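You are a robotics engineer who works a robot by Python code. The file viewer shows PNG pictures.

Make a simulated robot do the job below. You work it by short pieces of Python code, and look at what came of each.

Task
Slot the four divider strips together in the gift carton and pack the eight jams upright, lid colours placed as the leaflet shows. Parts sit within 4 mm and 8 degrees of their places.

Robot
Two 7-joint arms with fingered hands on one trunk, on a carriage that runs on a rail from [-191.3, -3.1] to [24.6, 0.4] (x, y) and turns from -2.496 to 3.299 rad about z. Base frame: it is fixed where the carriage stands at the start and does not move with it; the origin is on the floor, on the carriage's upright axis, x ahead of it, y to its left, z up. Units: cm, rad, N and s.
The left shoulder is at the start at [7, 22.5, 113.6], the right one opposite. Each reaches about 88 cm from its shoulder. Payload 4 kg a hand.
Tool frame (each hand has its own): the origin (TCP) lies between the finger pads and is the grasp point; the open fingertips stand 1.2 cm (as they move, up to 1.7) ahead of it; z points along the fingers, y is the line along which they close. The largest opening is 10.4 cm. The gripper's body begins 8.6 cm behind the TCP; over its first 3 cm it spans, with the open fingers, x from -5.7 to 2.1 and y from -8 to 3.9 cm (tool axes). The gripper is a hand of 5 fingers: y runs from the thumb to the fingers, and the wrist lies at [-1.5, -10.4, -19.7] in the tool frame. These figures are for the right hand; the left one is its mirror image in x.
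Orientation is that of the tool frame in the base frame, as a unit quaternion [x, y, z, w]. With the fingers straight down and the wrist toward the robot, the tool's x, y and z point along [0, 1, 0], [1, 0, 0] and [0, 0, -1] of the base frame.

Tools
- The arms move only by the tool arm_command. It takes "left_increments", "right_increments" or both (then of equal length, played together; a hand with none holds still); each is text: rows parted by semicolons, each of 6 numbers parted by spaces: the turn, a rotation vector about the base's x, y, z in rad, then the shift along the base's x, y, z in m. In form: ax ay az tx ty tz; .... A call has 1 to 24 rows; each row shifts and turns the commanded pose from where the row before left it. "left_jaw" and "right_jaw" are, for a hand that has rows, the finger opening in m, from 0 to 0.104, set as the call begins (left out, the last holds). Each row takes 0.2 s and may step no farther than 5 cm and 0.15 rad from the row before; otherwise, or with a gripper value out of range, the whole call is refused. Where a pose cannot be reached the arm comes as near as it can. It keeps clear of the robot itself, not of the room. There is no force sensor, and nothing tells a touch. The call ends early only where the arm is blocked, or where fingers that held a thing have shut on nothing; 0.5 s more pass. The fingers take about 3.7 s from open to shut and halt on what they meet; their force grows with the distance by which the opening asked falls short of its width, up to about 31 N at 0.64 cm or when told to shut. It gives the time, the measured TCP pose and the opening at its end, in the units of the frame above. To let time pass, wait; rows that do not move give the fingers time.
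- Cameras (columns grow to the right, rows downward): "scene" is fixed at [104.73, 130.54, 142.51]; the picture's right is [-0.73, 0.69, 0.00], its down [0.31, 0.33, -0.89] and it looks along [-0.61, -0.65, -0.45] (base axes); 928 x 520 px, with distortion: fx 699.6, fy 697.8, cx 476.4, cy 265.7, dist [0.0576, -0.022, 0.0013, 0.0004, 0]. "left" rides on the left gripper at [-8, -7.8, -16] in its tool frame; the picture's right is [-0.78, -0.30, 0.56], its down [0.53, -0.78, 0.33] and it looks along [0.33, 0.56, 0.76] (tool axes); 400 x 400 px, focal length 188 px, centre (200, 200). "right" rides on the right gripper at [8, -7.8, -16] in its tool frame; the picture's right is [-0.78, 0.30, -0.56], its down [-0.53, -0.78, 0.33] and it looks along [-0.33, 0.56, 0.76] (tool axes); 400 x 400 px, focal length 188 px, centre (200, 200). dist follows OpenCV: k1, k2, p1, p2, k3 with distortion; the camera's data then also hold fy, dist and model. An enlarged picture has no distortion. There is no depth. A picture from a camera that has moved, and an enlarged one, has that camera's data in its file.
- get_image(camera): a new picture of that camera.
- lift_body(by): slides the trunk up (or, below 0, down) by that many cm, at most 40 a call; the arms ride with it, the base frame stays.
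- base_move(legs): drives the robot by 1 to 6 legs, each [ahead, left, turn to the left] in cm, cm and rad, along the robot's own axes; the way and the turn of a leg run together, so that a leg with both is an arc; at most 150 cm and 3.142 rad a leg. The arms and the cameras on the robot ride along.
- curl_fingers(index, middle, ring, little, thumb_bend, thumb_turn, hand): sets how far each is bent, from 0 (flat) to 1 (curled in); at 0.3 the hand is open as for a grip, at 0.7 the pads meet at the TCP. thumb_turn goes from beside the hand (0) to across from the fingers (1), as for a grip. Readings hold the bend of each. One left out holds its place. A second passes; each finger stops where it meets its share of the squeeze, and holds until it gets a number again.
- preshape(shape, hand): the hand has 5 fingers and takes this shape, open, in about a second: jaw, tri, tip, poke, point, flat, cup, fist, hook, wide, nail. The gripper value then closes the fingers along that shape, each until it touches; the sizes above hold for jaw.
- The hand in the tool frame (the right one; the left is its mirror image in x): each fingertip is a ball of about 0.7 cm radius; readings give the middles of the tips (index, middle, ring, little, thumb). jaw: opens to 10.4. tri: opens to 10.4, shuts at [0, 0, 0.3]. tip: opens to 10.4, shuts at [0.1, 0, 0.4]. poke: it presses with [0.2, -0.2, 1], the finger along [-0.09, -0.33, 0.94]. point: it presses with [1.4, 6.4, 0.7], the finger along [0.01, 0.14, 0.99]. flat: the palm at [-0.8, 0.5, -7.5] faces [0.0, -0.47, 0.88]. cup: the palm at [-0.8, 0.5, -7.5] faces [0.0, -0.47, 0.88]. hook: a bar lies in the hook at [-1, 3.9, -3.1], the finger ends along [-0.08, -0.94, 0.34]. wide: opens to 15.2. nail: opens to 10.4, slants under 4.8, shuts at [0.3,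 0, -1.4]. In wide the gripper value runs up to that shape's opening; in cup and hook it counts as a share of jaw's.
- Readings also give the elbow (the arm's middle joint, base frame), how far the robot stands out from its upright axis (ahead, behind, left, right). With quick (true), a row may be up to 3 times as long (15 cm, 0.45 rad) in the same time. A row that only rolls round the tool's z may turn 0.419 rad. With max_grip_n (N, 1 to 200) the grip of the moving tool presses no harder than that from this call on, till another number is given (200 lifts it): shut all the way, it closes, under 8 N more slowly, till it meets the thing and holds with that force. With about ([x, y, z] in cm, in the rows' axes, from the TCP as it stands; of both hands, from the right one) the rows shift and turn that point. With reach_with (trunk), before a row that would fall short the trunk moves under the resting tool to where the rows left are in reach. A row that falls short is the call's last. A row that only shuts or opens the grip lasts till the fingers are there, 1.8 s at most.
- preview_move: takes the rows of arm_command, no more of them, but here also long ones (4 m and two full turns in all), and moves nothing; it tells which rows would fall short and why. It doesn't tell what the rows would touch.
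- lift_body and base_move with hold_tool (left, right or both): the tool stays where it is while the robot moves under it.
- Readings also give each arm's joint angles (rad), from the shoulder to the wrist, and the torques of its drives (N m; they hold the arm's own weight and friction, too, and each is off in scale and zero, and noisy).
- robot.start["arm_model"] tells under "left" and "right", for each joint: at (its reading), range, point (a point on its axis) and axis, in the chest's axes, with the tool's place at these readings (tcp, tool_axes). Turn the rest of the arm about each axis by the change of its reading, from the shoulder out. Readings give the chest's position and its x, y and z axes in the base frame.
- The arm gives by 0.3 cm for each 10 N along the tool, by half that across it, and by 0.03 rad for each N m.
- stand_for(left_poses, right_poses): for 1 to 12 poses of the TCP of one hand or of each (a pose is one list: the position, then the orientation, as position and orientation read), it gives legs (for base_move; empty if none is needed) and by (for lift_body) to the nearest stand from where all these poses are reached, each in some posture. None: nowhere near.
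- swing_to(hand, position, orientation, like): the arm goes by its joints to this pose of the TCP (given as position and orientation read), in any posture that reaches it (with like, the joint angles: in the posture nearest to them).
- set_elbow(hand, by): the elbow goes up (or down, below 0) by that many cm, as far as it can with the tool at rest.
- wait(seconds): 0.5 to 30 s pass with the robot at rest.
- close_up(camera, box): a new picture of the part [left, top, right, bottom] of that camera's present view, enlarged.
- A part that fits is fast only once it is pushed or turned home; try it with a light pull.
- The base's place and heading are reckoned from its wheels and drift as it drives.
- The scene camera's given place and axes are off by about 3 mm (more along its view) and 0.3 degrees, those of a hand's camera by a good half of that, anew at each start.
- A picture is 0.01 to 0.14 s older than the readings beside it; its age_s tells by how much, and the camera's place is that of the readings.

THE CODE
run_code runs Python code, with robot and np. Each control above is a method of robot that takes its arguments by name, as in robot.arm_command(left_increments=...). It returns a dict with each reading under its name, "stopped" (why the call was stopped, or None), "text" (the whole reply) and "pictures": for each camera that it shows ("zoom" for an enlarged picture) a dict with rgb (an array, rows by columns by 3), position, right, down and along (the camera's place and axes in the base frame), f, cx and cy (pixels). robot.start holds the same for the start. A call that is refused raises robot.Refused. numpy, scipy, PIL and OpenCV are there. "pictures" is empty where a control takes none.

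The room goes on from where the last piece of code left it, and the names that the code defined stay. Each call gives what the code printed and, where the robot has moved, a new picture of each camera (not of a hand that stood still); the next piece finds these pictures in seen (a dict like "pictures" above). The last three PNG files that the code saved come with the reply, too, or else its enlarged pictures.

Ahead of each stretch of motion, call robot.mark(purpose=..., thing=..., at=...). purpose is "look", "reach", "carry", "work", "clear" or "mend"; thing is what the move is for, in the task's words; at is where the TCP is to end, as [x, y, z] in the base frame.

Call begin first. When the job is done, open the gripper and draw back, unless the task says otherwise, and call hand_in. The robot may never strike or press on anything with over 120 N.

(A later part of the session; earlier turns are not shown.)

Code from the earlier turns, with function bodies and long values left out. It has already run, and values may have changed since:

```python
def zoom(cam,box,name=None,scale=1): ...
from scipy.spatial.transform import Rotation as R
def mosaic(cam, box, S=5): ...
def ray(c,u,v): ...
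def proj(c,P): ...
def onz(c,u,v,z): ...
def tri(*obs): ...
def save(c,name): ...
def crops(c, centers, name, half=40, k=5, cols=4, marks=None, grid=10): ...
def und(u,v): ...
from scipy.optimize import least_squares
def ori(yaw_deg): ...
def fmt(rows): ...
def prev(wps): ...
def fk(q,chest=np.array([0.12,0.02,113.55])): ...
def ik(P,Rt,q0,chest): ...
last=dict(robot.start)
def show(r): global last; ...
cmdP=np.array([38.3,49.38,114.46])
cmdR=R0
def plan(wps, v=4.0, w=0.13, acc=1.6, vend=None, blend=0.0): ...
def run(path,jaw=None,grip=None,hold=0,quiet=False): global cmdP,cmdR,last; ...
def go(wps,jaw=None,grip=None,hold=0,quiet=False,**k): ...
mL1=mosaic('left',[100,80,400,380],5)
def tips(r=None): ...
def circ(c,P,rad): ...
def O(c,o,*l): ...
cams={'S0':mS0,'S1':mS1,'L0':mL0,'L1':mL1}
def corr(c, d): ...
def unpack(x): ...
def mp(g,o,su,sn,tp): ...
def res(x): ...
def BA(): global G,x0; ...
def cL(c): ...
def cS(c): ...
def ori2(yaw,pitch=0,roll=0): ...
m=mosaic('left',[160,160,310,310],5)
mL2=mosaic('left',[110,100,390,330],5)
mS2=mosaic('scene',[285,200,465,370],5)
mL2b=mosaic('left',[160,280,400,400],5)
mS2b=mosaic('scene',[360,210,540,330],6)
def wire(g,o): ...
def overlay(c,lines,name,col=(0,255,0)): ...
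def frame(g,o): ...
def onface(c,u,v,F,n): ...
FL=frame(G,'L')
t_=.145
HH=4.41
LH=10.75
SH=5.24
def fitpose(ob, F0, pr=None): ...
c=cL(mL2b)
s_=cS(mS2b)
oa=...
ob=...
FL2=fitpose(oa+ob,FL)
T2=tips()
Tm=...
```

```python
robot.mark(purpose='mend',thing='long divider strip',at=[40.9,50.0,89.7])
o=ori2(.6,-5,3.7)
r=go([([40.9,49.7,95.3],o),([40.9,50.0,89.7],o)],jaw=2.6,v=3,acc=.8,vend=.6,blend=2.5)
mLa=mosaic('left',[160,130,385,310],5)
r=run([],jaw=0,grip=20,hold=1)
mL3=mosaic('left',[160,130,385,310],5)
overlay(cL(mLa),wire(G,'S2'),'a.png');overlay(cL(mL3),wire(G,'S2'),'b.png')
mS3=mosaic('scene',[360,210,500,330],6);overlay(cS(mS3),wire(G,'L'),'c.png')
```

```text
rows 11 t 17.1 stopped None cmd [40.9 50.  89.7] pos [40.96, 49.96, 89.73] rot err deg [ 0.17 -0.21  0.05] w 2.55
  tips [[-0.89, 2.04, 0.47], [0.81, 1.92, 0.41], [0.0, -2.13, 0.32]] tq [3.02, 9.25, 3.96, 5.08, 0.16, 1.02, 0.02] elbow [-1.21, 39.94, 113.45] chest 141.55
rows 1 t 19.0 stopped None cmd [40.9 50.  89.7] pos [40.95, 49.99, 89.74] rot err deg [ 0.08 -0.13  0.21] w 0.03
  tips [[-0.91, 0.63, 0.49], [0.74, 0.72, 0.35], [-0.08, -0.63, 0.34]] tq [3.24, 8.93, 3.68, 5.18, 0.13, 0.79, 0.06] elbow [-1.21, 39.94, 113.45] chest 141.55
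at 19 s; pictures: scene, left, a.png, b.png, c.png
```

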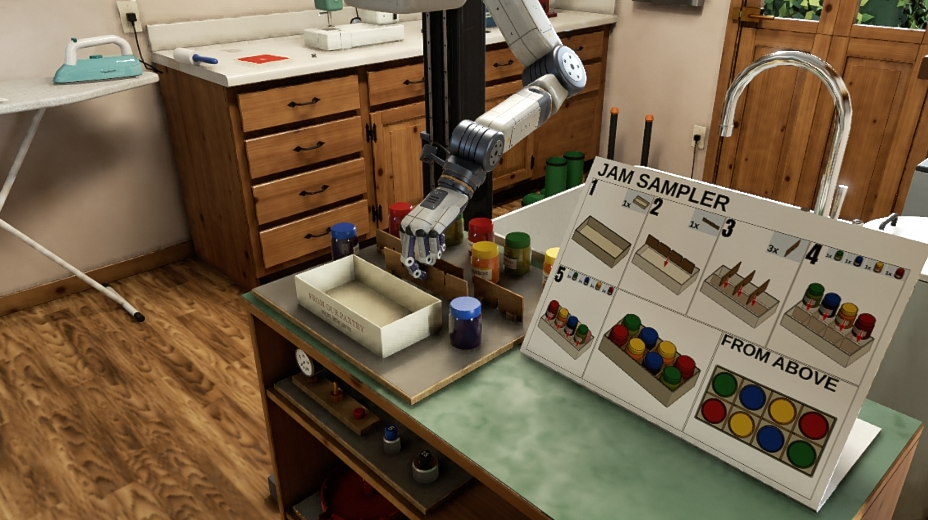

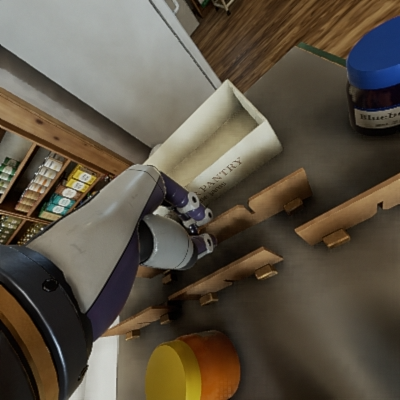

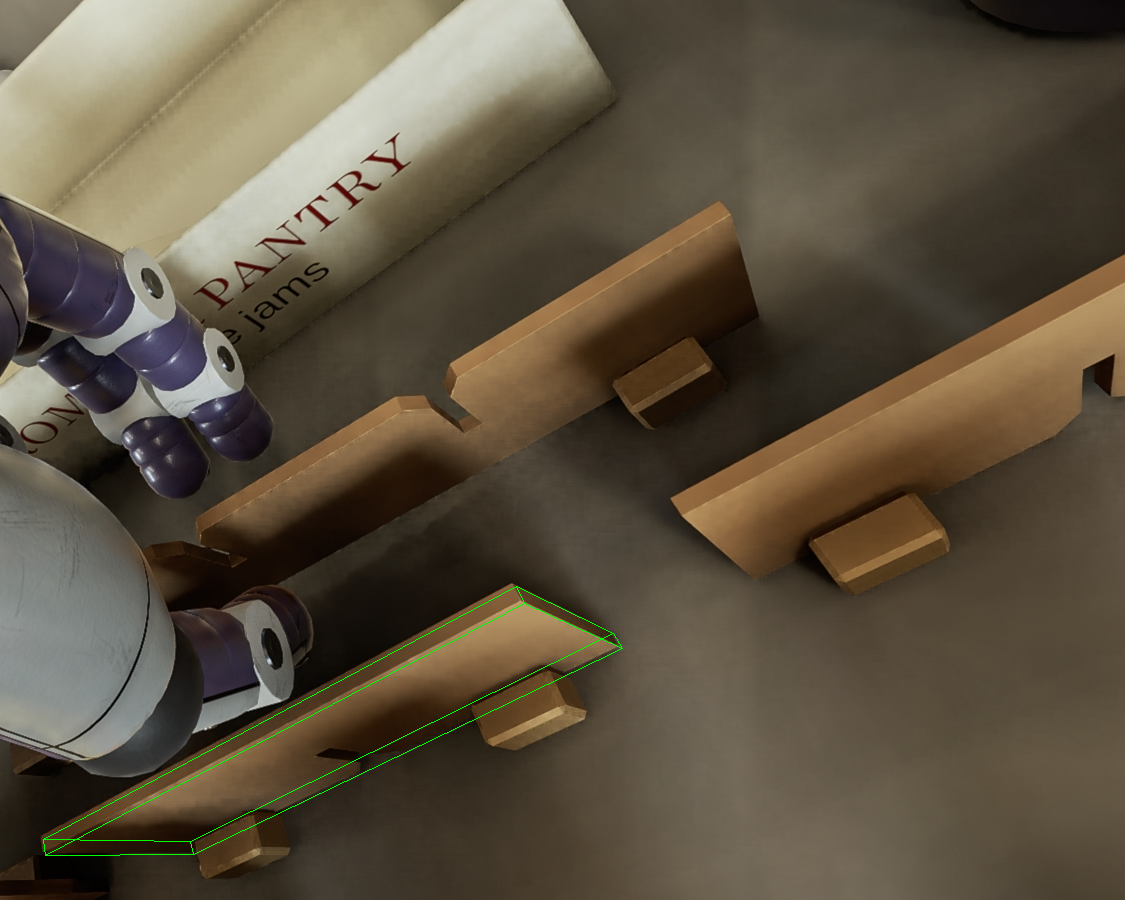

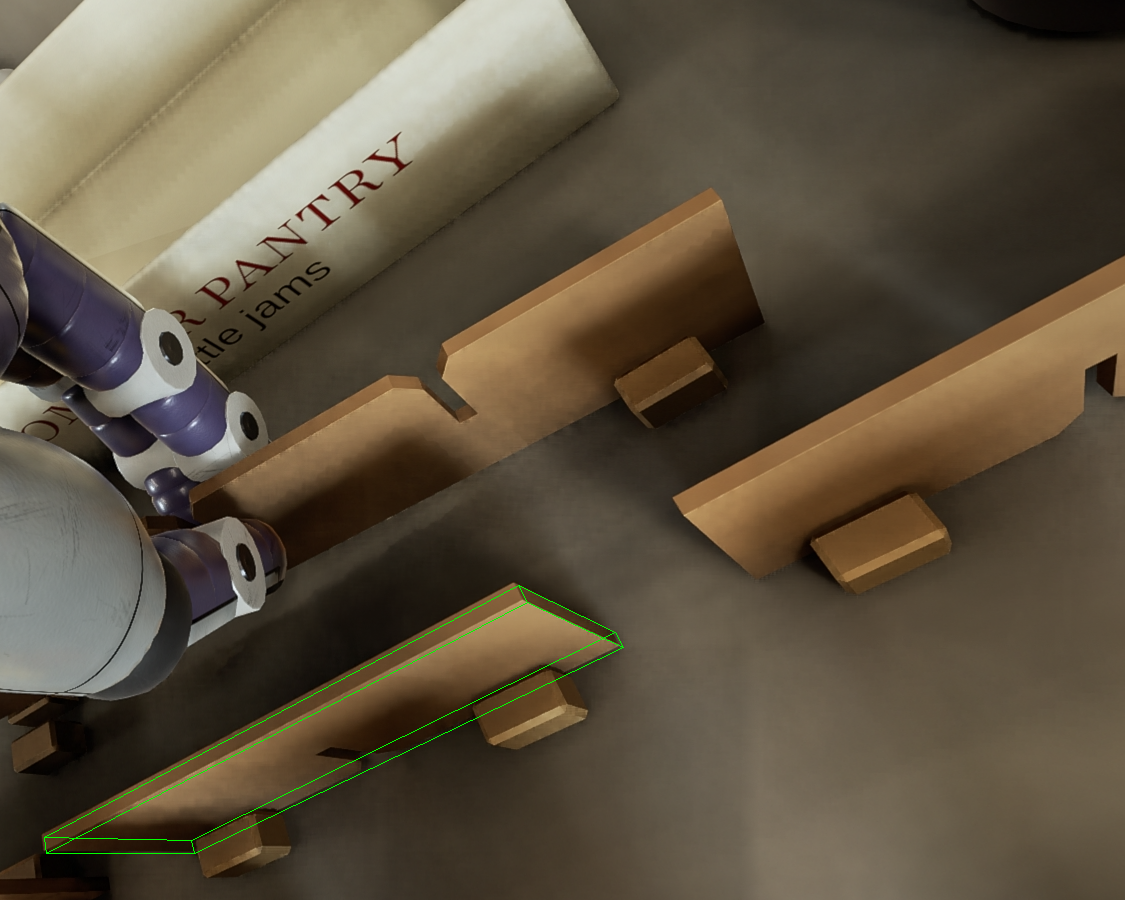

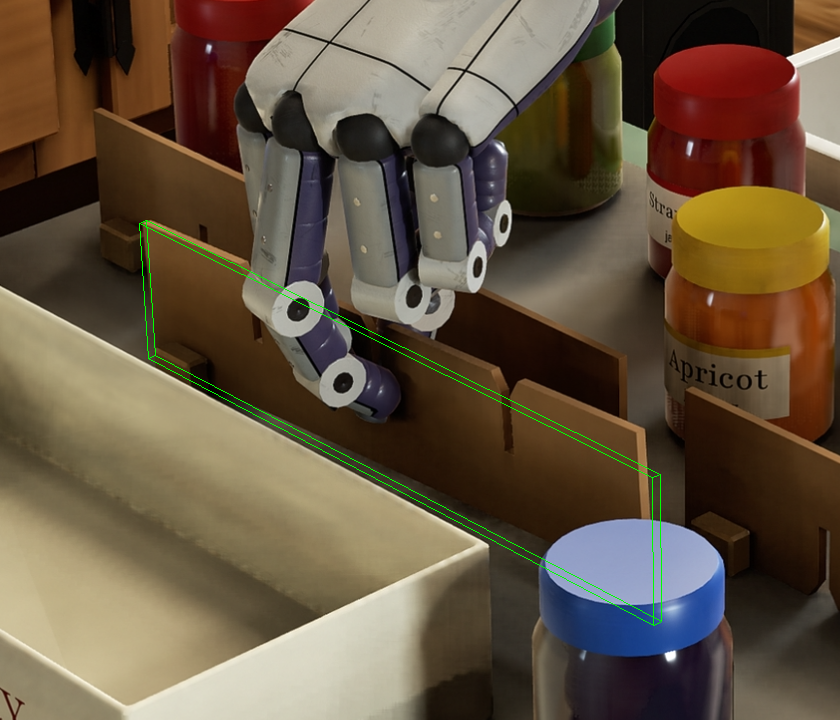

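```python
from scipy.ndimage import map_coordinates, gaussian_filter
def outline(long):
    if long:
        p=[(-LH,0),(LH,0),(LH,HH)]
        for s in (5.5,0,-5.5): p+=[(s+.53,HH),(s+.18,3.87),(s+.18,2.17),(s-.18,2.17),(s-.18,3.87),(s-.53,HH)]
        return p+[(-LH,HH)]
    return [(-SH,0),(-.53,0),(-.18,.54),(-.18,2.24),(.18,2.24),(.18,.54),(.53,0),(SH,0),(SH,HH),(-SH,HH)]
def sedges(c,F,long,zmin=-1):
    e=F[1].inv().apply(c['position']-F[0]);s=np.sign(e[0]);p=outline(long);out=[]
    for a,b in zip(p,p[1:]+p[:1]):
        if max(a[1],b[1])<zmin: continue
        a=(a[0],max(a[1],zmin));b=(b[0],max(b[1],zmin))
        out.append(np.array([(s*t_,*a),(s*t_,*b)]))
        n=np.array([b[1]-a[1],-(b[0]-a[0])])
        if n@(e[1:]-a)>0: out.append(np.array([(-s*t_,*a),(-s*t_,*b)]))
    return out
def W(F,p): return F[0]+F[1].apply(p)
def prep(c):
    if 'g' not in c: c['g']=gaussian_filter(np.sqrt(c['rgb'].astype(np.float32)+4)*16,(0.8,0.8,0))
    return c['g']
def match(c,F,edges,rng,step=6,thr=2.0):
    g=prep(c);Hh,Ww=g.shape[:2];PP=[];NN=[];QQ=[]
    for e in edges:
        uv=proj(c,W(F,e));Ln=np.linalg.norm(uv[1]-uv[0])
        if Ln<9 or Ln>6000: continue
        n=np.array([uv[1,1]-uv[0,1],uv[0,0]-uv[1,0]])/Ln
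        ts=np.linspace(4/Ln,1-4/Ln,max(2,int(Ln/step)))[:,None];P=e[0]+ts*(e[1]-e[0]);q=proj(c,W(F,P))
        ok=(q[:,0]>rng+2)&(q[:,1]>rng+2)&(q[:,0]<Ww-rng-2)&(q[:,1]<Hh-rng-2)
        if 'mask' in c: ok&=c['mask'][np.clip(q[:,1].astype(int),0,Hh-1),np.clip(q[:,0].astype(int),0,Ww-1)]
        P=P[ok];q=q[ok]
        if not len(P): continue
        ss=np.arange(-rng-1,rng+1.01,.25);tt=np.array([-n[1],n[0]]);v=0
        for a in (-2,0,2):
            X=q[:,None,:]+ss[None,:,None]*n+a*tt-.5
            v=v+np.stack([map_coordinates(g[...,k],[X[...,1],X[...,0]],order=1) for k in range(3)],-1)/3
        d=np.linalg.norm(v[:,8:]-v[:,:-8],axis=-1)/2;s2=ss[4:-4]
        i=np.argmax(d*np.exp(-.5*(s2/(rng*1.2))**2),1);ok=(d[np.arange(len(i)),i]>thr)&(i>0)&(i<len(s2)-1)
        PP+=list(P[ok]);NN+=[n]*ok.sum();QQ+=list((q+s2[i][:,None]*n)[ok])
    return np.array(PP).reshape(-1,3),np.array(NN).reshape(-1,2),np.array(QQ).reshape(-1,2)
def pr(F,tag=''): print(tag,'pos',F[0].round(2),'yaw,lean,slope',F[1].as_euler('ZYX',degrees=True).round(2))
def efit(cs,F0,efun,rngs=(5,3,2),prior=(.5,.5,.5,.1,.1,.1),tag=''):
    F=F0;x=np.zeros(6)
    for rng in rngs:
        M=[(c,)+match(c,F,efun(c,F),rng) for c in cs]
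        def f(x):
            Fx=(F0[0]+x[:3],R.from_rotvec(x[3:])*F0[1])
            return np.r_[np.concatenate([((proj(c,W(Fx,P))-Q)*N).sum(1) for c,P,N,Q in M if len(P)]),np.repeat(x/prior,9)/3]
        s=least_squares(f,x,loss='soft_l1',f_scale=.6,x_scale='jac');x=s.x;F=(F0[0]+x[:3],R.from_rotvec(x[3:])*F0[1])
    pr(F,tag+' n %s med %.2f'%([len(a[1]) for a in M],np.median(np.abs(s.fun[:-54]))));return F
EL=lambda c,F:sedges(c,F,True);ES=lambda c,F:sedges(c,F,False)
def lines(c,F,ef): return [W(F,e) for e in ef(c,F)]
c=cL(mL3);s_=cS(mS3)
F=fitpose([(c,(t_,-LH,HH),711,187),(c,(-t_,-LH,0),765,321),(c,(t_,-6.03,HH),442,343),(c,(-t_,-5.32,2.17),463,421),(c,(t_,-4.97,HH),388,376),(s_,(-t_,LH,HH),646,428),(s_,(t_,6.03,HH),516,382)],FL2)
FL3=efit([c,s_],F,EL)
overlay(c,lines(c,FL3,EL),'a.png');overlay(s_,lines(s_,FL3,EL),'b.png')
print('at holder',W(FL3,[(0,-9.3,0),(0,-9.3,1.1),(0,-7.7,0),(0,-7.7,1.0)]).round(2),W(frame(G,'L'),(0,-8.5,0)).round(2))
```

```text
pos [40.95 50.34 86.84] yaw,lean(y),slope(x) deg [-0.54 -0.47  4.2 ] rms 0.88 sd [0.02 0.01 0.02] [0.11 0.32 0.13]
 n [376, 340] med 0.25 pos [40.92 50.35 86.88] yaw,lean,slope [-0.72 -0.13  4.06]
at holder [[40.8  41.07 86.22]
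 [40.8  40.99 87.32]
 [40.82 42.67 86.34]
 [40.82 42.6  87.33]] [40.78 41.51 86.09]
at 19 s; pictures: a.png, b.png
```

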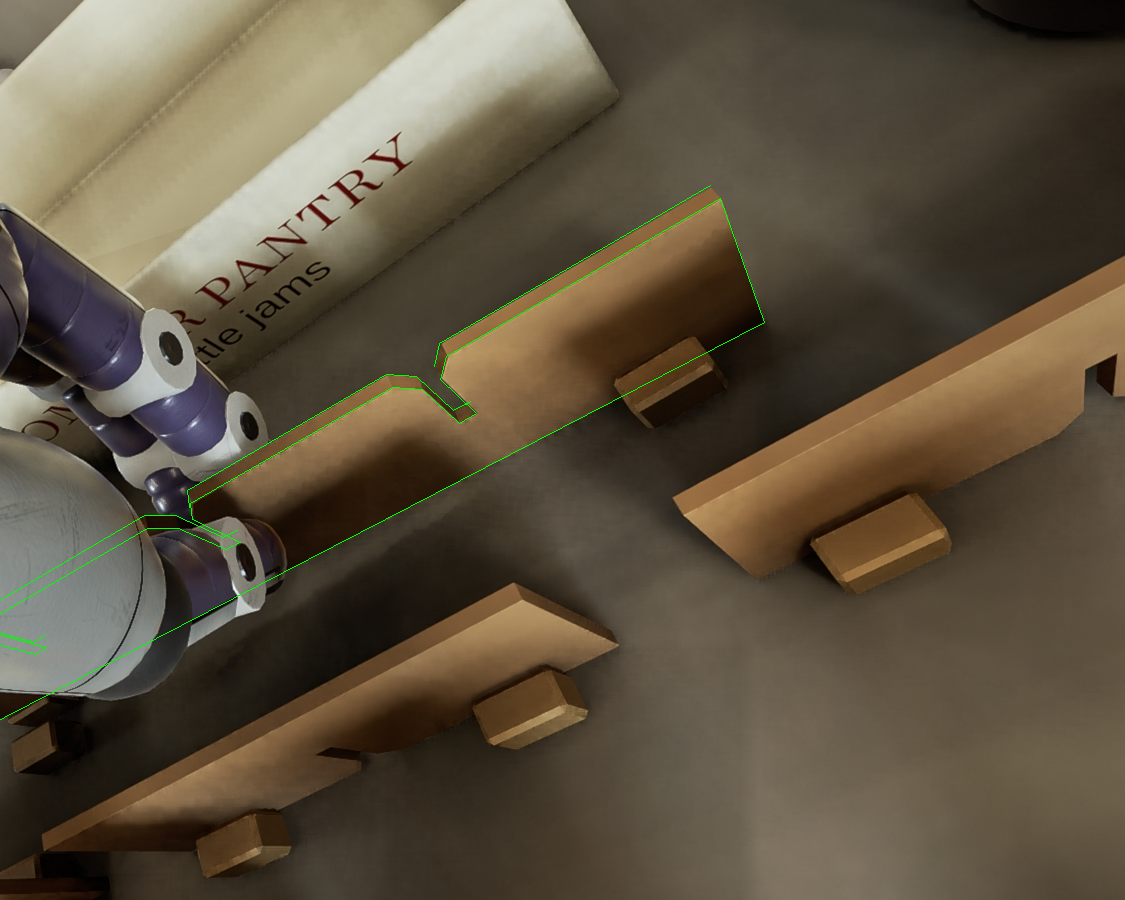

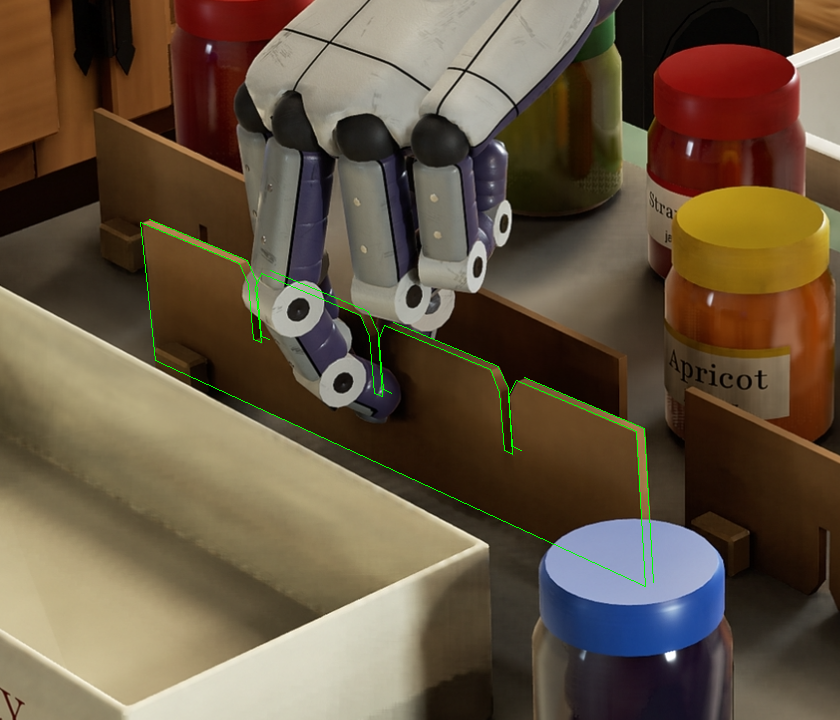

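```python
def tcp(): return (cmdP.copy(),cmdR)
def rel(F,T=None):
    T=T or tcp();return (T[1].inv().apply(F[0]-T[0]),T[1].inv()*F[1])
def ab(Fr,T=None):
    T=T or tcp();return (T[0]+T[1].apply(Fr[0]),T[1]*Fr[1])
inh=rel(FL3)
robot.mark(purpose='carry',thing='long divider strip',at=[52.4,50.1,89.2])
r=go([([40.9,50.0,90.9],cmdR)],v=.6,acc=.4)
c=cL(mosaic('left',[160,130,385,310],5));s_=cS(mosaic('scene',[360,210,500,330],6))
pr(ab(inh),'expected');F=efit([c,s_],ab(inh),EL,rngs=(8,5,3,2))
overlay(c,lines(c,F,EL),'a.png');overlay(s_,lines(s_,F,EL),'b.png')
```

```text
rows 4 t 20.2 stopped None cmd [40.9 50.  90.9] pos [41.0, 50.07, 91.09] rot err deg [ 0.09 -0.3   0.13] w 0.03
  tips [[-0.91, 0.63, 0.49], [0.74, 0.71, 0.3], [-0.08, -0.63, 0.34]] tq [2.89, 10.13, 4.29, 5.34, 0.02, 0.88, 0.09] elbow [-1.53, 40.59, 114.1] chest 141.55
expected pos [40.92 50.35 88.08] yaw,lean,slope [-0.72 -0.13  4.06]
 n [374, 364] med 0.26 pos [40.9  50.53 88.14] yaw,lean,slope [-1.07  0.02  5.42]
at 20 s; pictures: scene, left, a.png, b.png
```

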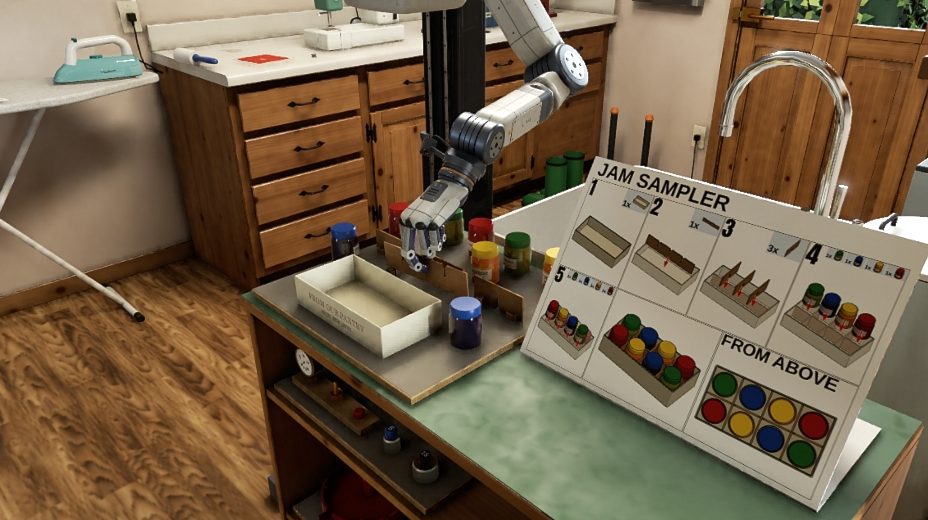

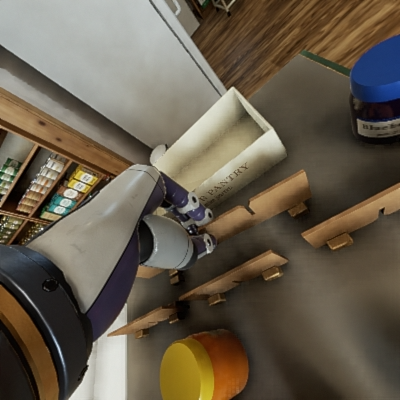

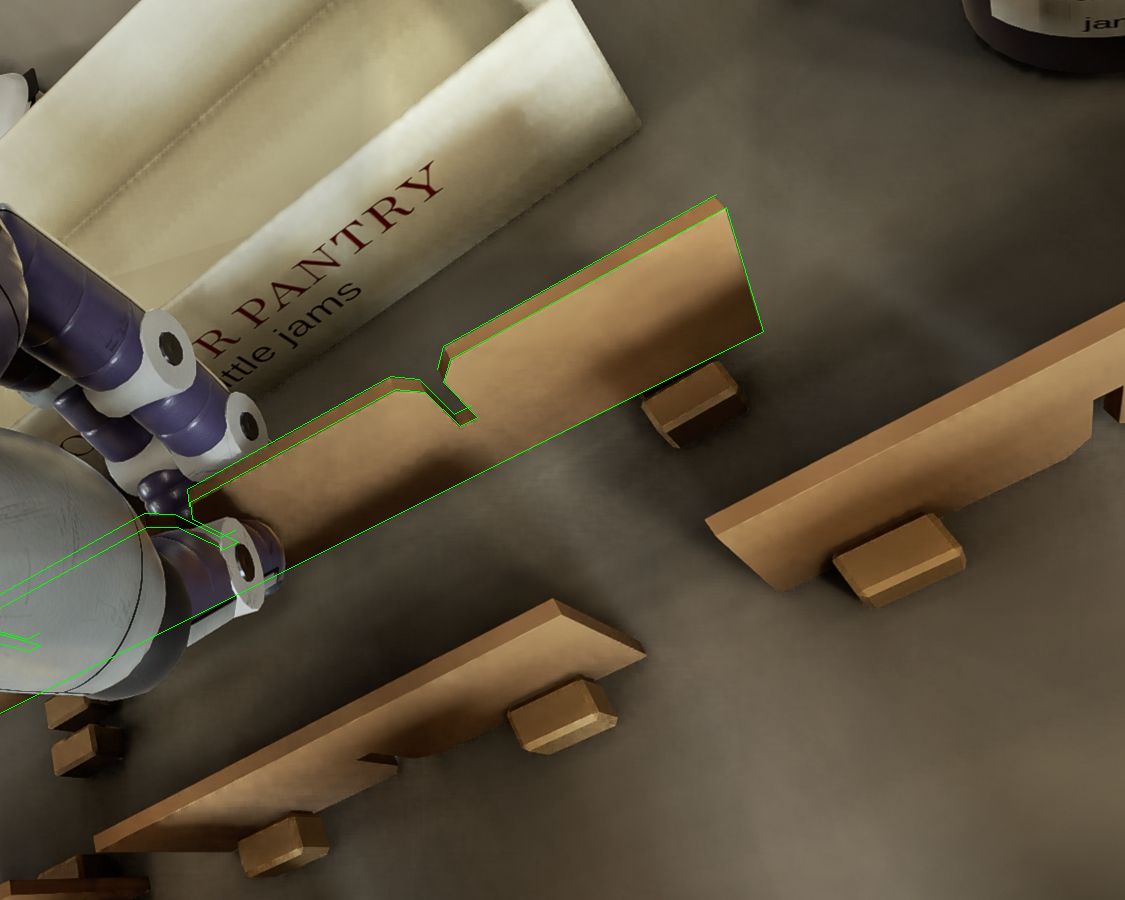

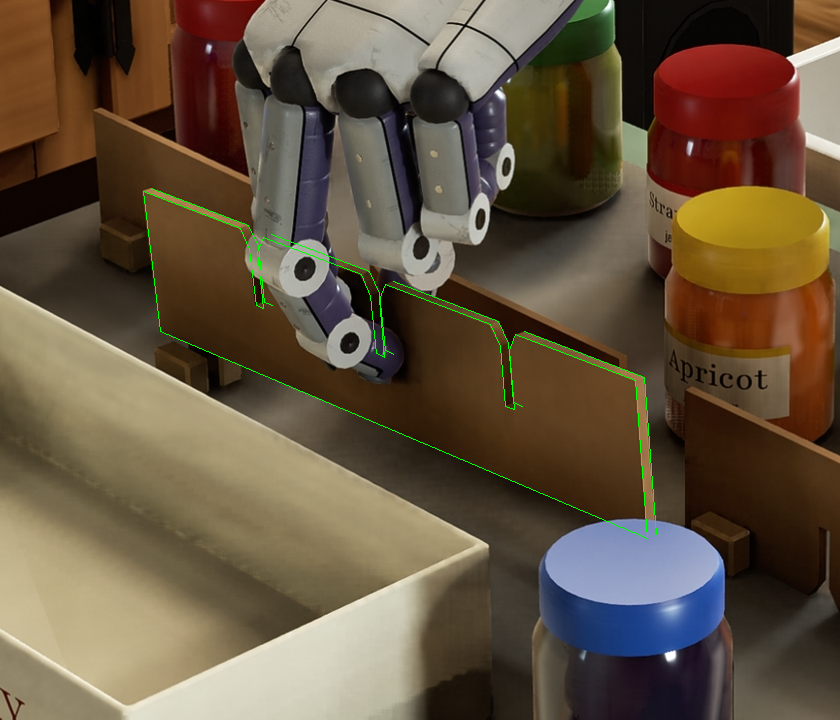

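```python
inh=rel(F)
def tcpfor(Ft,ih=None):
    ih=ih or inh;o=Ft[1]*ih[1].inv();return (Ft[0]-o.apply(ih[0]),o)
FC=frame(G,'C')
def inC(x,y,z,yaw=0): return (W(FC,(x,y,0))*[1,1,0]+[0,0,z],FC[1]*R.from_euler('z',yaw,degrees=True))
P,o=tcpfor(inC(0,0,91.7));print(P)
r=go([([40.9,50.0,P[2]+1.3],o),(P+[0,0,.9],o),(P,o)],v=2.2,acc=.6,blend=1.8)
c=cL(mosaic('left',[160,130,400,340],5));s_=cS(mosaic('scene',[285,210,465,365],6))
pr(ab(inh),'expected');F=efit([c,s_],ab(inh),EL,rngs=(10,6,3,2))
overlay(c,lines(c,F,EL)+wire(G,'C'),'a.png');overlay(s_,lines(s_,F,EL)+wire(G,'C'),'b.png')
```

```text
[52.40228463 49.93487179 94.49954418]
rows 12 t 22.9 stopped None cmd [52.4  49.93 94.5 ] pos [52.6, 49.84, 94.61] rot err deg [-0.02  0.18  0.05] w 0.03
  tips [[-0.91, 0.63, 0.49], [0.74, 0.71, 0.3], [-0.08, -0.63, 0.34]] tq [9.08, 10.69, 3.95, 5.58, 0.04, 1.0, 0.06] elbow [9.83, 41.93, 113.66] chest 141.61
expected pos [52.38 50.2  91.7 ] yaw,lean,slope [ 0.97  0.   -0.  ]
 n [261, 343] med 0.32 pos [52.54 50.02 91.79] yaw,lean,slope [ 0.42 -3.09 -0.45]
at 23 s; pictures: scene, left, a.png, b.png
```

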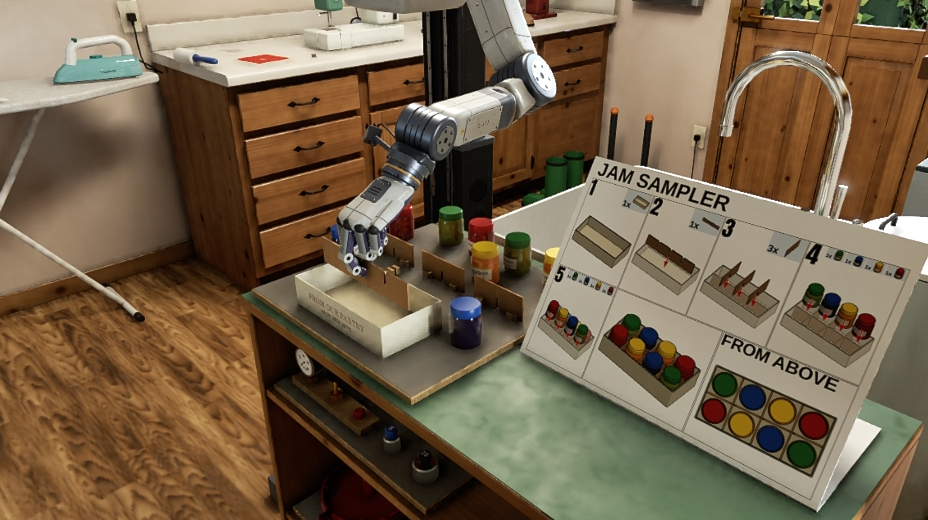

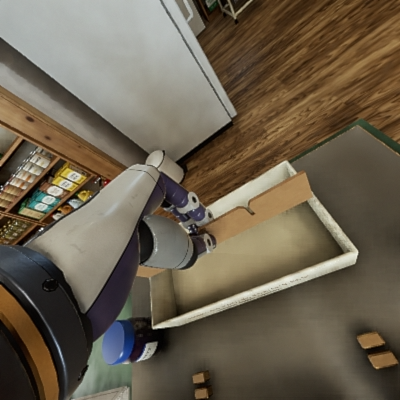

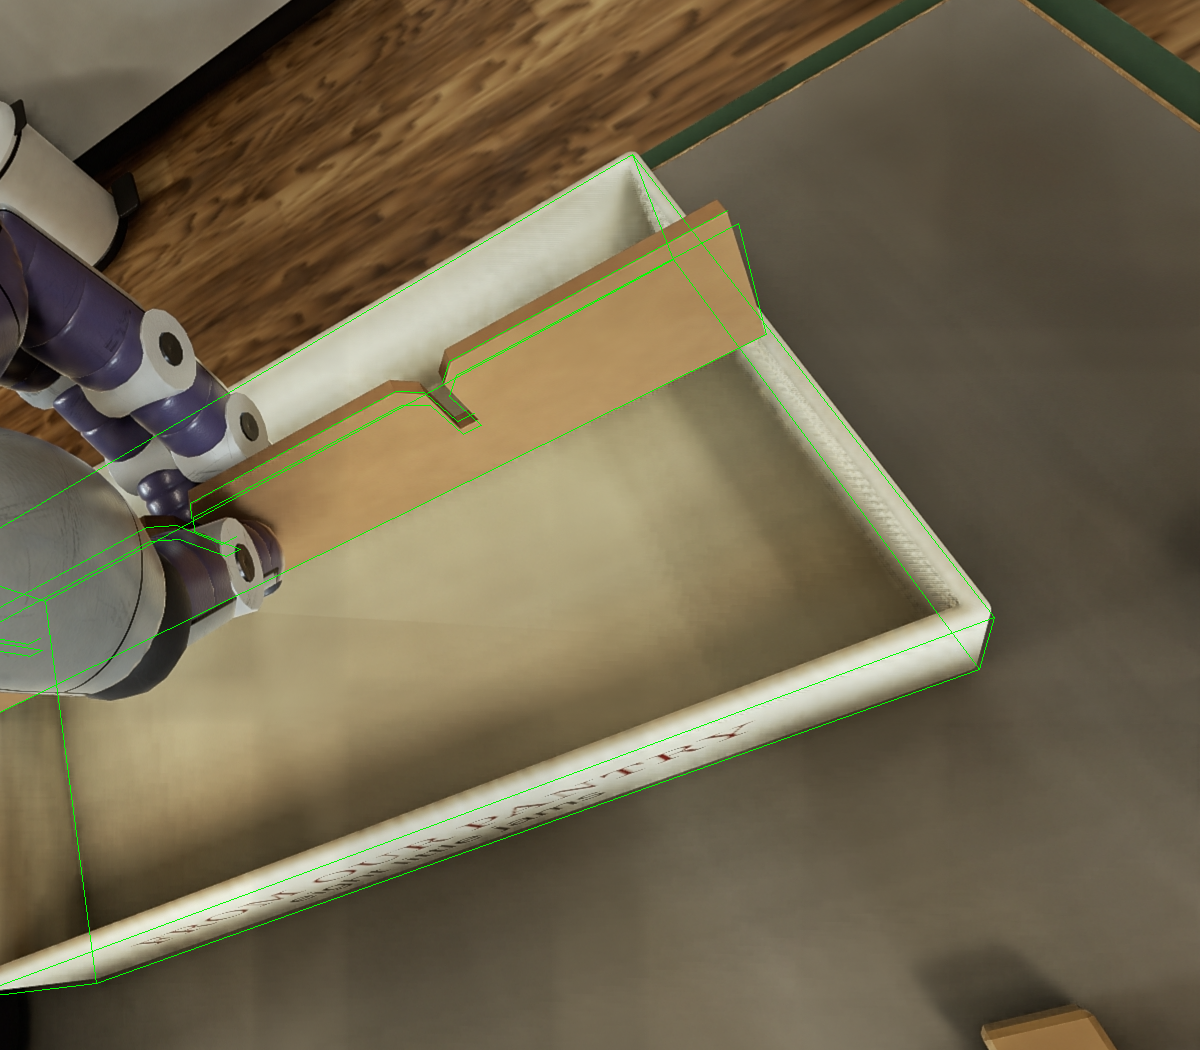

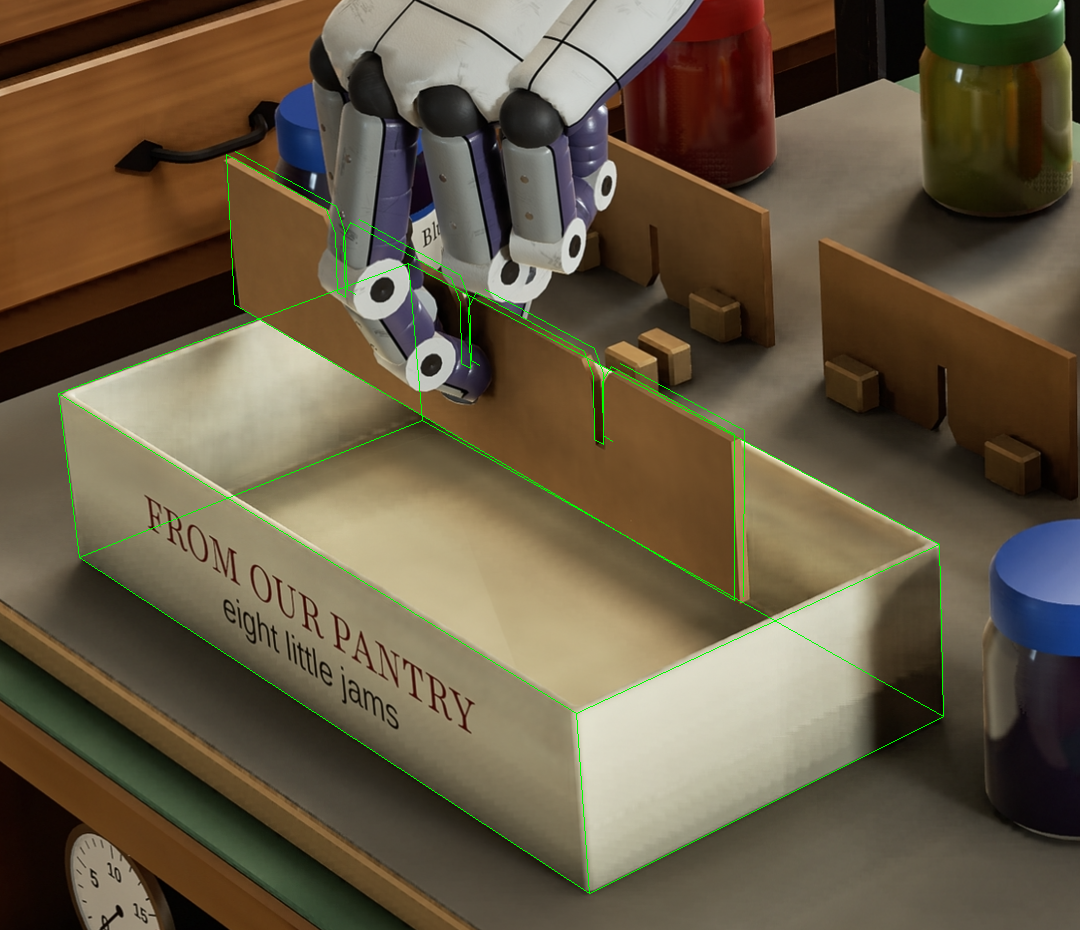

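```python
I0=(np.zeros(3),R.identity())
def EC(c,F):
    a,b,h=G['CW']/2,G['CL']/2,G['CH'];e=F[1].inv().apply(c['position']-F[0]);out=[]
    cs=[(a,-b),(a,b),(-a,b),(-a,-b)];vis=[e[0]>a,e[1]>b,e[0]<-a,e[1]<-b]
    for i in range(4):
        p,q=cs[i],cs[(i+1)%4];z=0 if vis[i] else h
        out.append(np.array([(*p,z),(*q,z)]))
        if vis[i]!=vis[(i+1)%4]: out.append(np.array([(*q,0),(*q,h)]))
    return out
def fixcam(c,edges,rngs=(7,4,2.5)):
    # edges: world segments of things that stand still
    o=np.array(c['position'],float);E=[e-o for e in edges]
    F=efit([c],(o,R.identity()),lambda c,F:E,rngs=rngs,prior=(.012,.012,.012,.0002,.0002,.0002),tag='cam')
    e=dict(c);Ri=F[1].inv();e.update(position=o+Ri.apply(o-F[0]),right=Ri.apply(c['right']),down=Ri.apply(c['down']),along=Ri.apply(c['along']))
    print('   camera shift',(e['position']-o).round(2));return e
import io,contextlib
def score(cs,F,ef):
    n=0
    for c in cs:
        P,N,Q=match(c,F,ef(c,F),2.5)
        if len(P): n+=np.exp(-.5*(((proj(c,W(F,P))-Q)*N).sum(1)/.8)**2).sum()
    return n
def mfit(cs,F0,ef,n=14,sp=.12,sa=1.5,**k):
    rg=np.random.default_rng(0);out=[]
    for i in range(n):
        Fi=F0 if i==0 else (F0[0]+rg.normal(0,sp,3),F0[1]*R.from_rotvec(np.radians(rg.normal(0,sa,3))*[.5,1.5,.5]))
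        try:
            with contextlib.redirect_stdout(io.StringIO()): F=efit(cs,Fi,ef,rngs=(7,4,2.5,2),**k)
            out.append((score(cs,F,ef),F))
        except Exception as ex: pass
    out.sort(key=lambda a:-a[0]);pr(out[0][1],'best %s'%[int(a[0]) for a in out[:8]]);return out[0][1]
def prC(F,tag='in carton'): print(tag,FC[1].inv().apply(F[0]-FC[0]).round(2),(FC[1].inv()*F[1]).as_euler('ZYX',degrees=True).round(2))
c4=fixcam(c,lines(c,FC,EC));s4=s_
F=mfit([c4,s4],ab(inh,(np.array(last['left_position']),cmdR)),EL);prC(F)
overlay(c4,lines(c4,F,EL)+lines(c4,FC,EC),'a.png');overlay(s4,lines(s4,F,EL),'b.png')
print(FC[1].inv().apply(onz(c4,960,604,91.07)-FC[0]))
```

```text
cam n [335] med 0.02 pos [ 44.09  41.86 110.3 ] yaw,lean,slope [-0.11 -0.01 -0.01]
   camera shift [-0.05  0.04 -0.13]
best [673, 473, 433, 433, 419, 415, 406, 402] pos [52.44 50.08 91.71] yaw,lean,slope [ 0.45  0.52 -0.55]
in carton [ 0.06 -0.12  5.62] [-0.51  0.52 -0.55]
[ -5.32105099 -10.80725667   4.980586  ]
at 23 s; pictures: a.png, b.png
```

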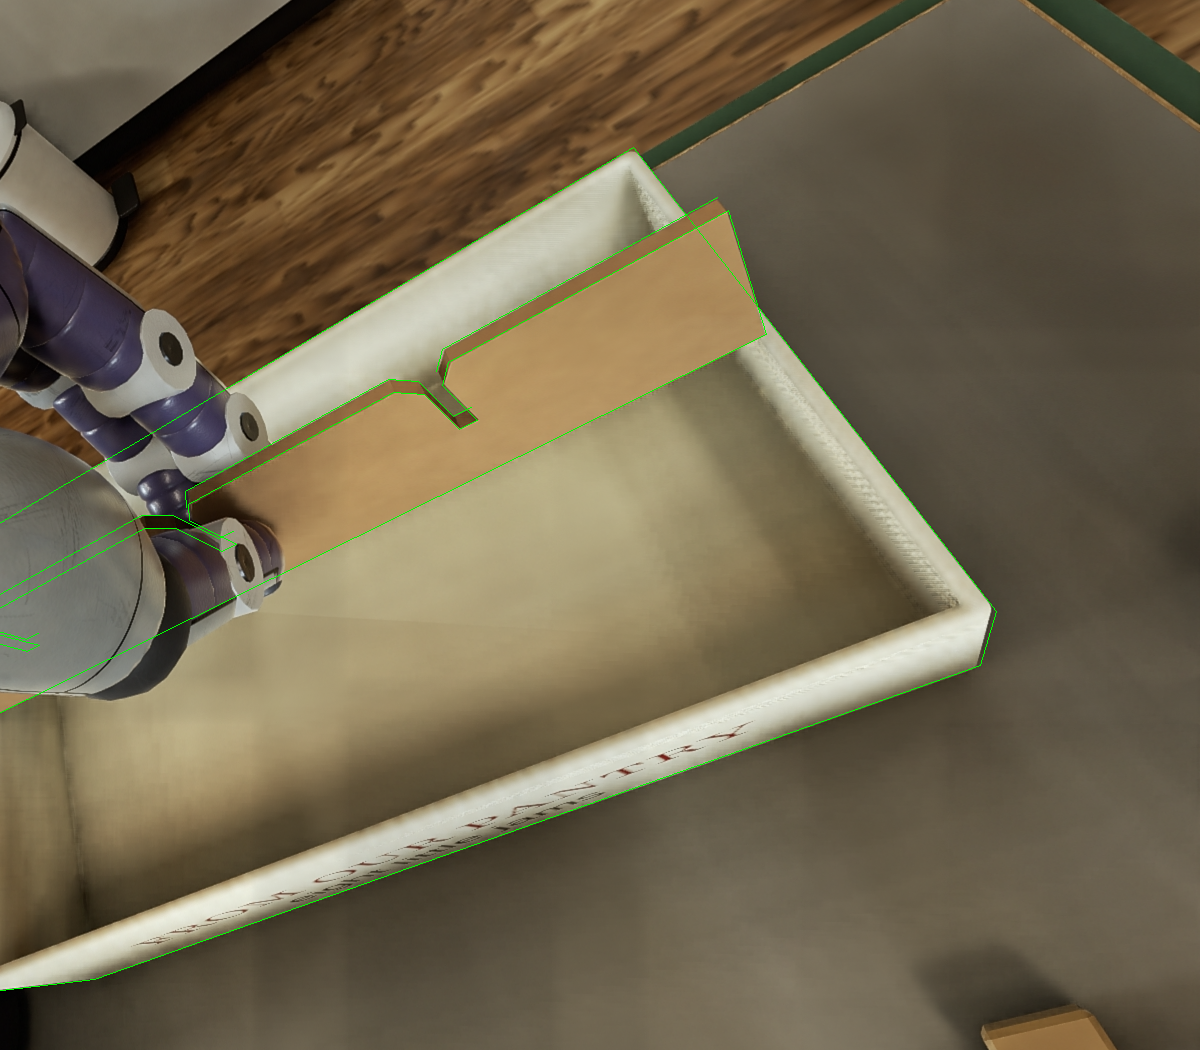

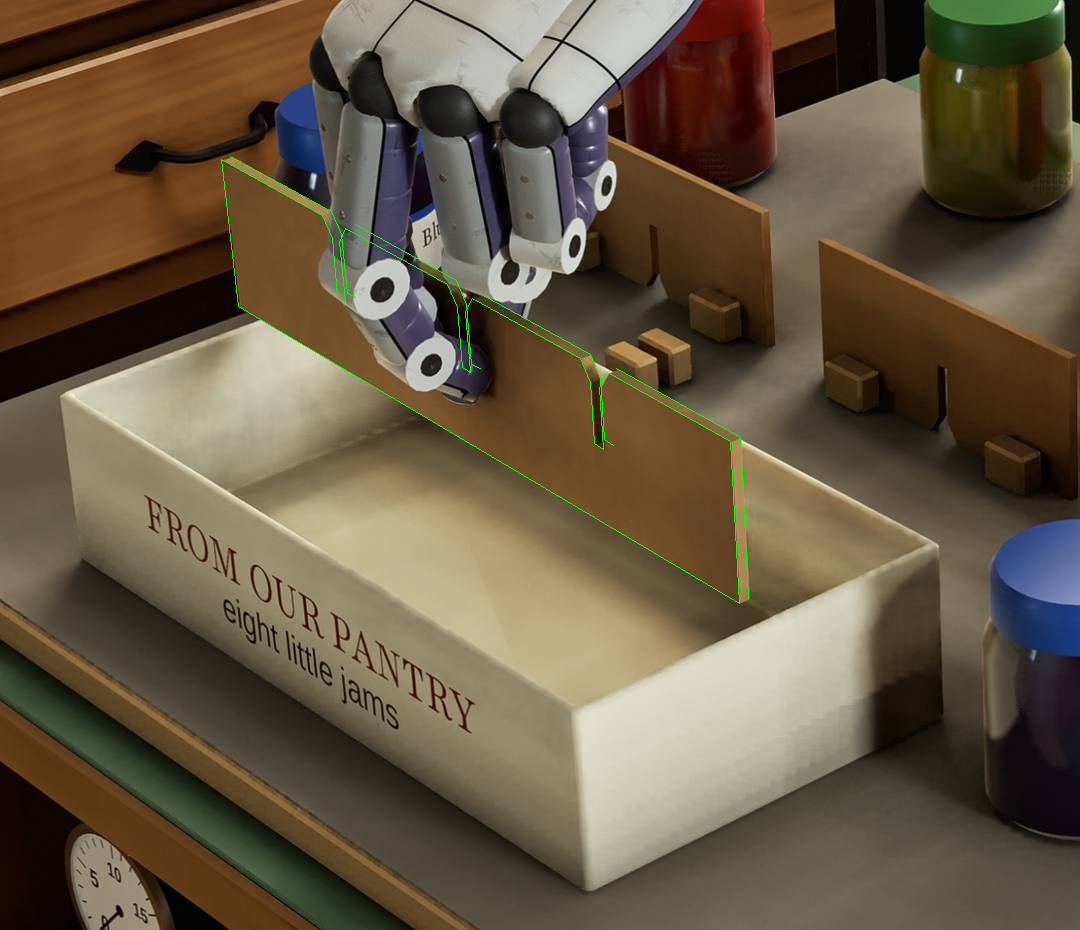

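```python
def look(ef,lb=[160,130,400,340],sb=[285,210,465,365],extra=[],F0=None,n=10):
    global c,s_
    c=cL(mosaic('left',lb,5));s_=cS(mosaic('scene',sb,6))
    c=fixcam(c,lines(c,FC,EC)+[l for Fe,e in extra for l in lines(c,Fe,e)])
    F=mfit([c,s_],F0 or ab(inh),ef,n=n);prC(ab(inh),'expected');prC(F)
    overlay(c,lines(c,F,ef)+lines(c,FC,EC),'a.png');overlay(s_,lines(s_,F,ef)+lines(s_,FC,EC),'b.png');return F
inh=rel(F);Z0=G['z0']
P,o=tcpfor(inC(0,0,Z0+5.1));r=go([(P,o)],v=.6,acc=.4)
F=look(EL)
import os
os.remove('a.png');os.remove('b.png')
```

```text
rows 3 t 23.8 stopped None cmd [52.32 50.02 93.97] pos [52.48, 49.91, 94.04] rot err deg [0.22 0.24 0.06] w 0.03
  tips [[-0.91, 0.63, 0.49], [0.74, 0.71, 0.3], [-0.08, -0.63, 0.34]] tq [9.09, 10.6, 3.63, 5.08, 0.1, 0.98, 0.07] elbow [9.42, 41.87, 113.88] chest 141.61
cam n [331] med 0.22 pos [ 43.55  41.55 109.1 ] yaw,lean,slope [-0.07 -0.   -0.01]
   camera shift [-0.02  0.12  0.22]
best [646, 637, 634, 441, 416, 412, 409, 407] pos [52.29 50.19 91.15] yaw,lean,slope [0.92 0.14 0.21]
expected [0.  0.  5.1] [0. 0. 0.]
in carton [-0.1  -0.    5.06] [-0.05  0.14  0.21]
at 24 s; pictures: scene, left, 167_zoom.png, 168_zoom.png, 169_zoom.png
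```

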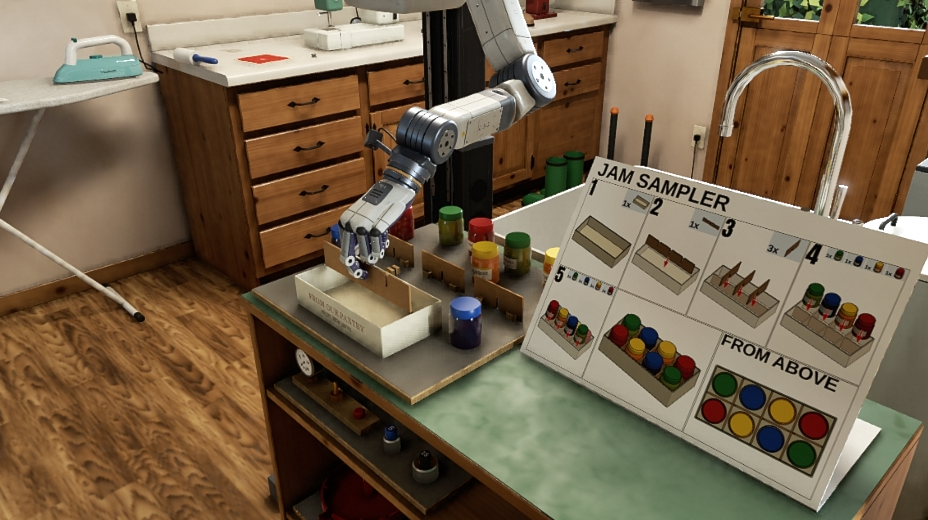

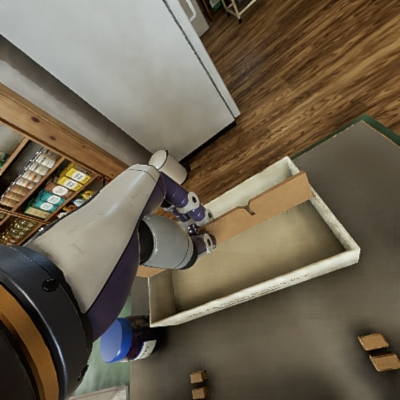

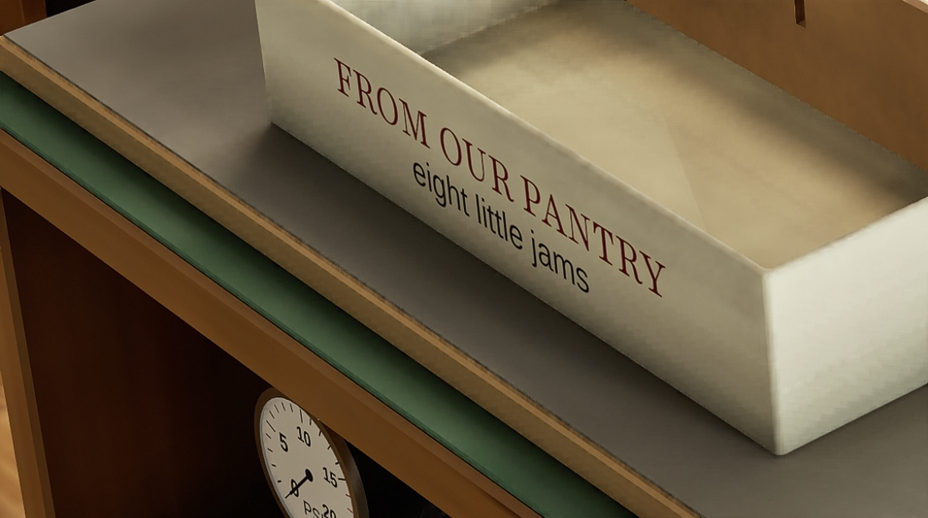

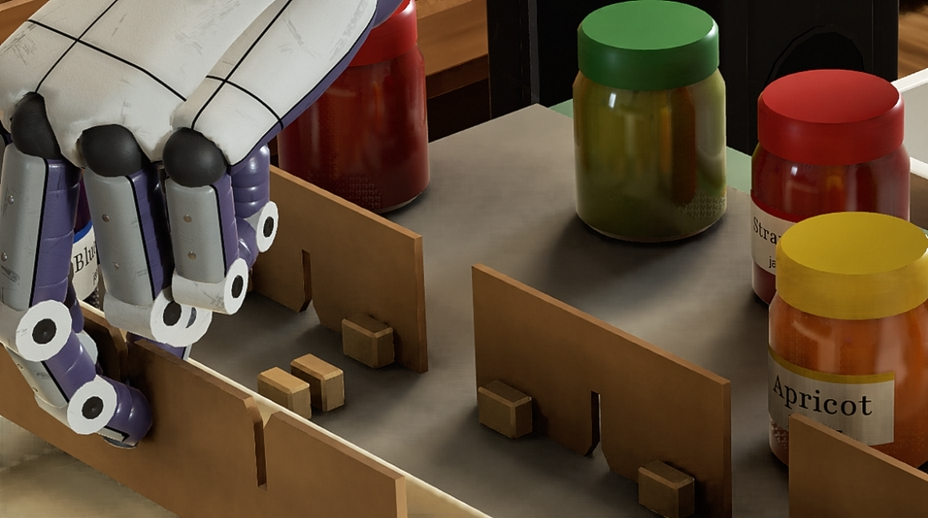

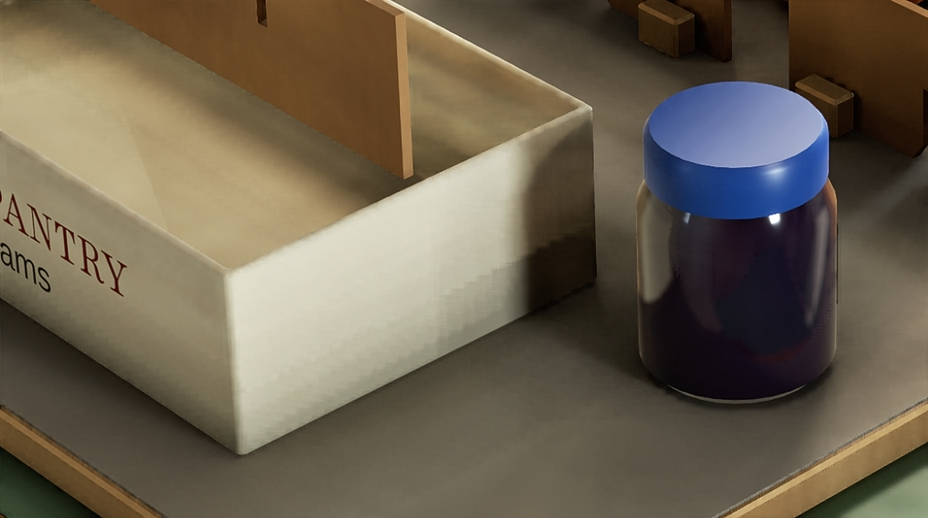

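```python
inh=rel(F)
r=go([(cmdP+[.03,0,-.6],cmdR)],v=.4,acc=.3)
F=look(EL)
e=FC[1].inv().apply(F[0]-FC[0]);a=(FC[1].inv()*F[1]).as_euler('ZYX',degrees=True)
if abs(a[2])<.8 and e[2]<4.7:
    inh=rel(F);P,o=tcpfor(inC(0,0,Z0+.7));r=go([(P,o)],v=.9,acc=.3)
    F=look(EL)
```

```text
rows 3 t 24.7 stopped None cmd [52.35 50.02 93.37] pos [52.35, 50.11, 93.58] rot err deg [0.22 0.24 0.06] w 0.03
  tips [[-0.91, 0.63, 0.49], [0.74, 0.71, 0.3], [-0.08, -0.63, 0.34]] tq [8.48, 10.8, 3.74, 5.29, 0.21, 1.02, 0.03] elbow [9.31, 41.52, 113.6] chest 141.61
cam n [365] med 0.04 pos [ 43.49  41.79 108.93] yaw,lean,slope [-0.19  0.   -0.  ]
   camera shift [ 0.11  0.02 -0.08]
best [675, 675, 674, 674, 674, 674, 383, 330] pos [52.33 50.29 90.63] yaw,lean,slope [ 0.95 -0.18  0.16]
expected [-0.07 -0.    4.46] [-0.05  0.14  0.21]
in carton [-0.05  0.09  4.54] [-0.02 -0.18  0.16]
rows 8 t 26.4 stopped None cmd [52.41 49.94 89.54] pos [52.54, 49.97, 89.74] rot err deg [0.38 0.06 0.04] w 0.03
  tips [[-0.85, 0.48, 0.59], [0.74, 0.71, 0.3], [-0.08, -0.63, 0.34]] tq [9.25, 10.35, 3.32, 5.68, 0.18, 0.96, 0.05] elbow [10.38, 40.93, 112.88] chest 141.61
cam n [371] med 0.03 pos [ 43.69  41.86 104.97] yaw,lean,slope [-0.12  0.    0.01]
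   camera shift [ 0.04 -0.04 -0.02]
best [586, 584, 584, 584, 583, 583, 347, 251] pos [52.42 50.26 86.79] yaw,lean,slope [ 0.81 -0.34  0.17]
expected [0.  0.  0.7] [-0.  0.  0.]
in carton [0.03 0.06 0.7 ] [-0.16 -0.34  0.17]
at 26 s; pictures: scene, left, a.png, b.png
```

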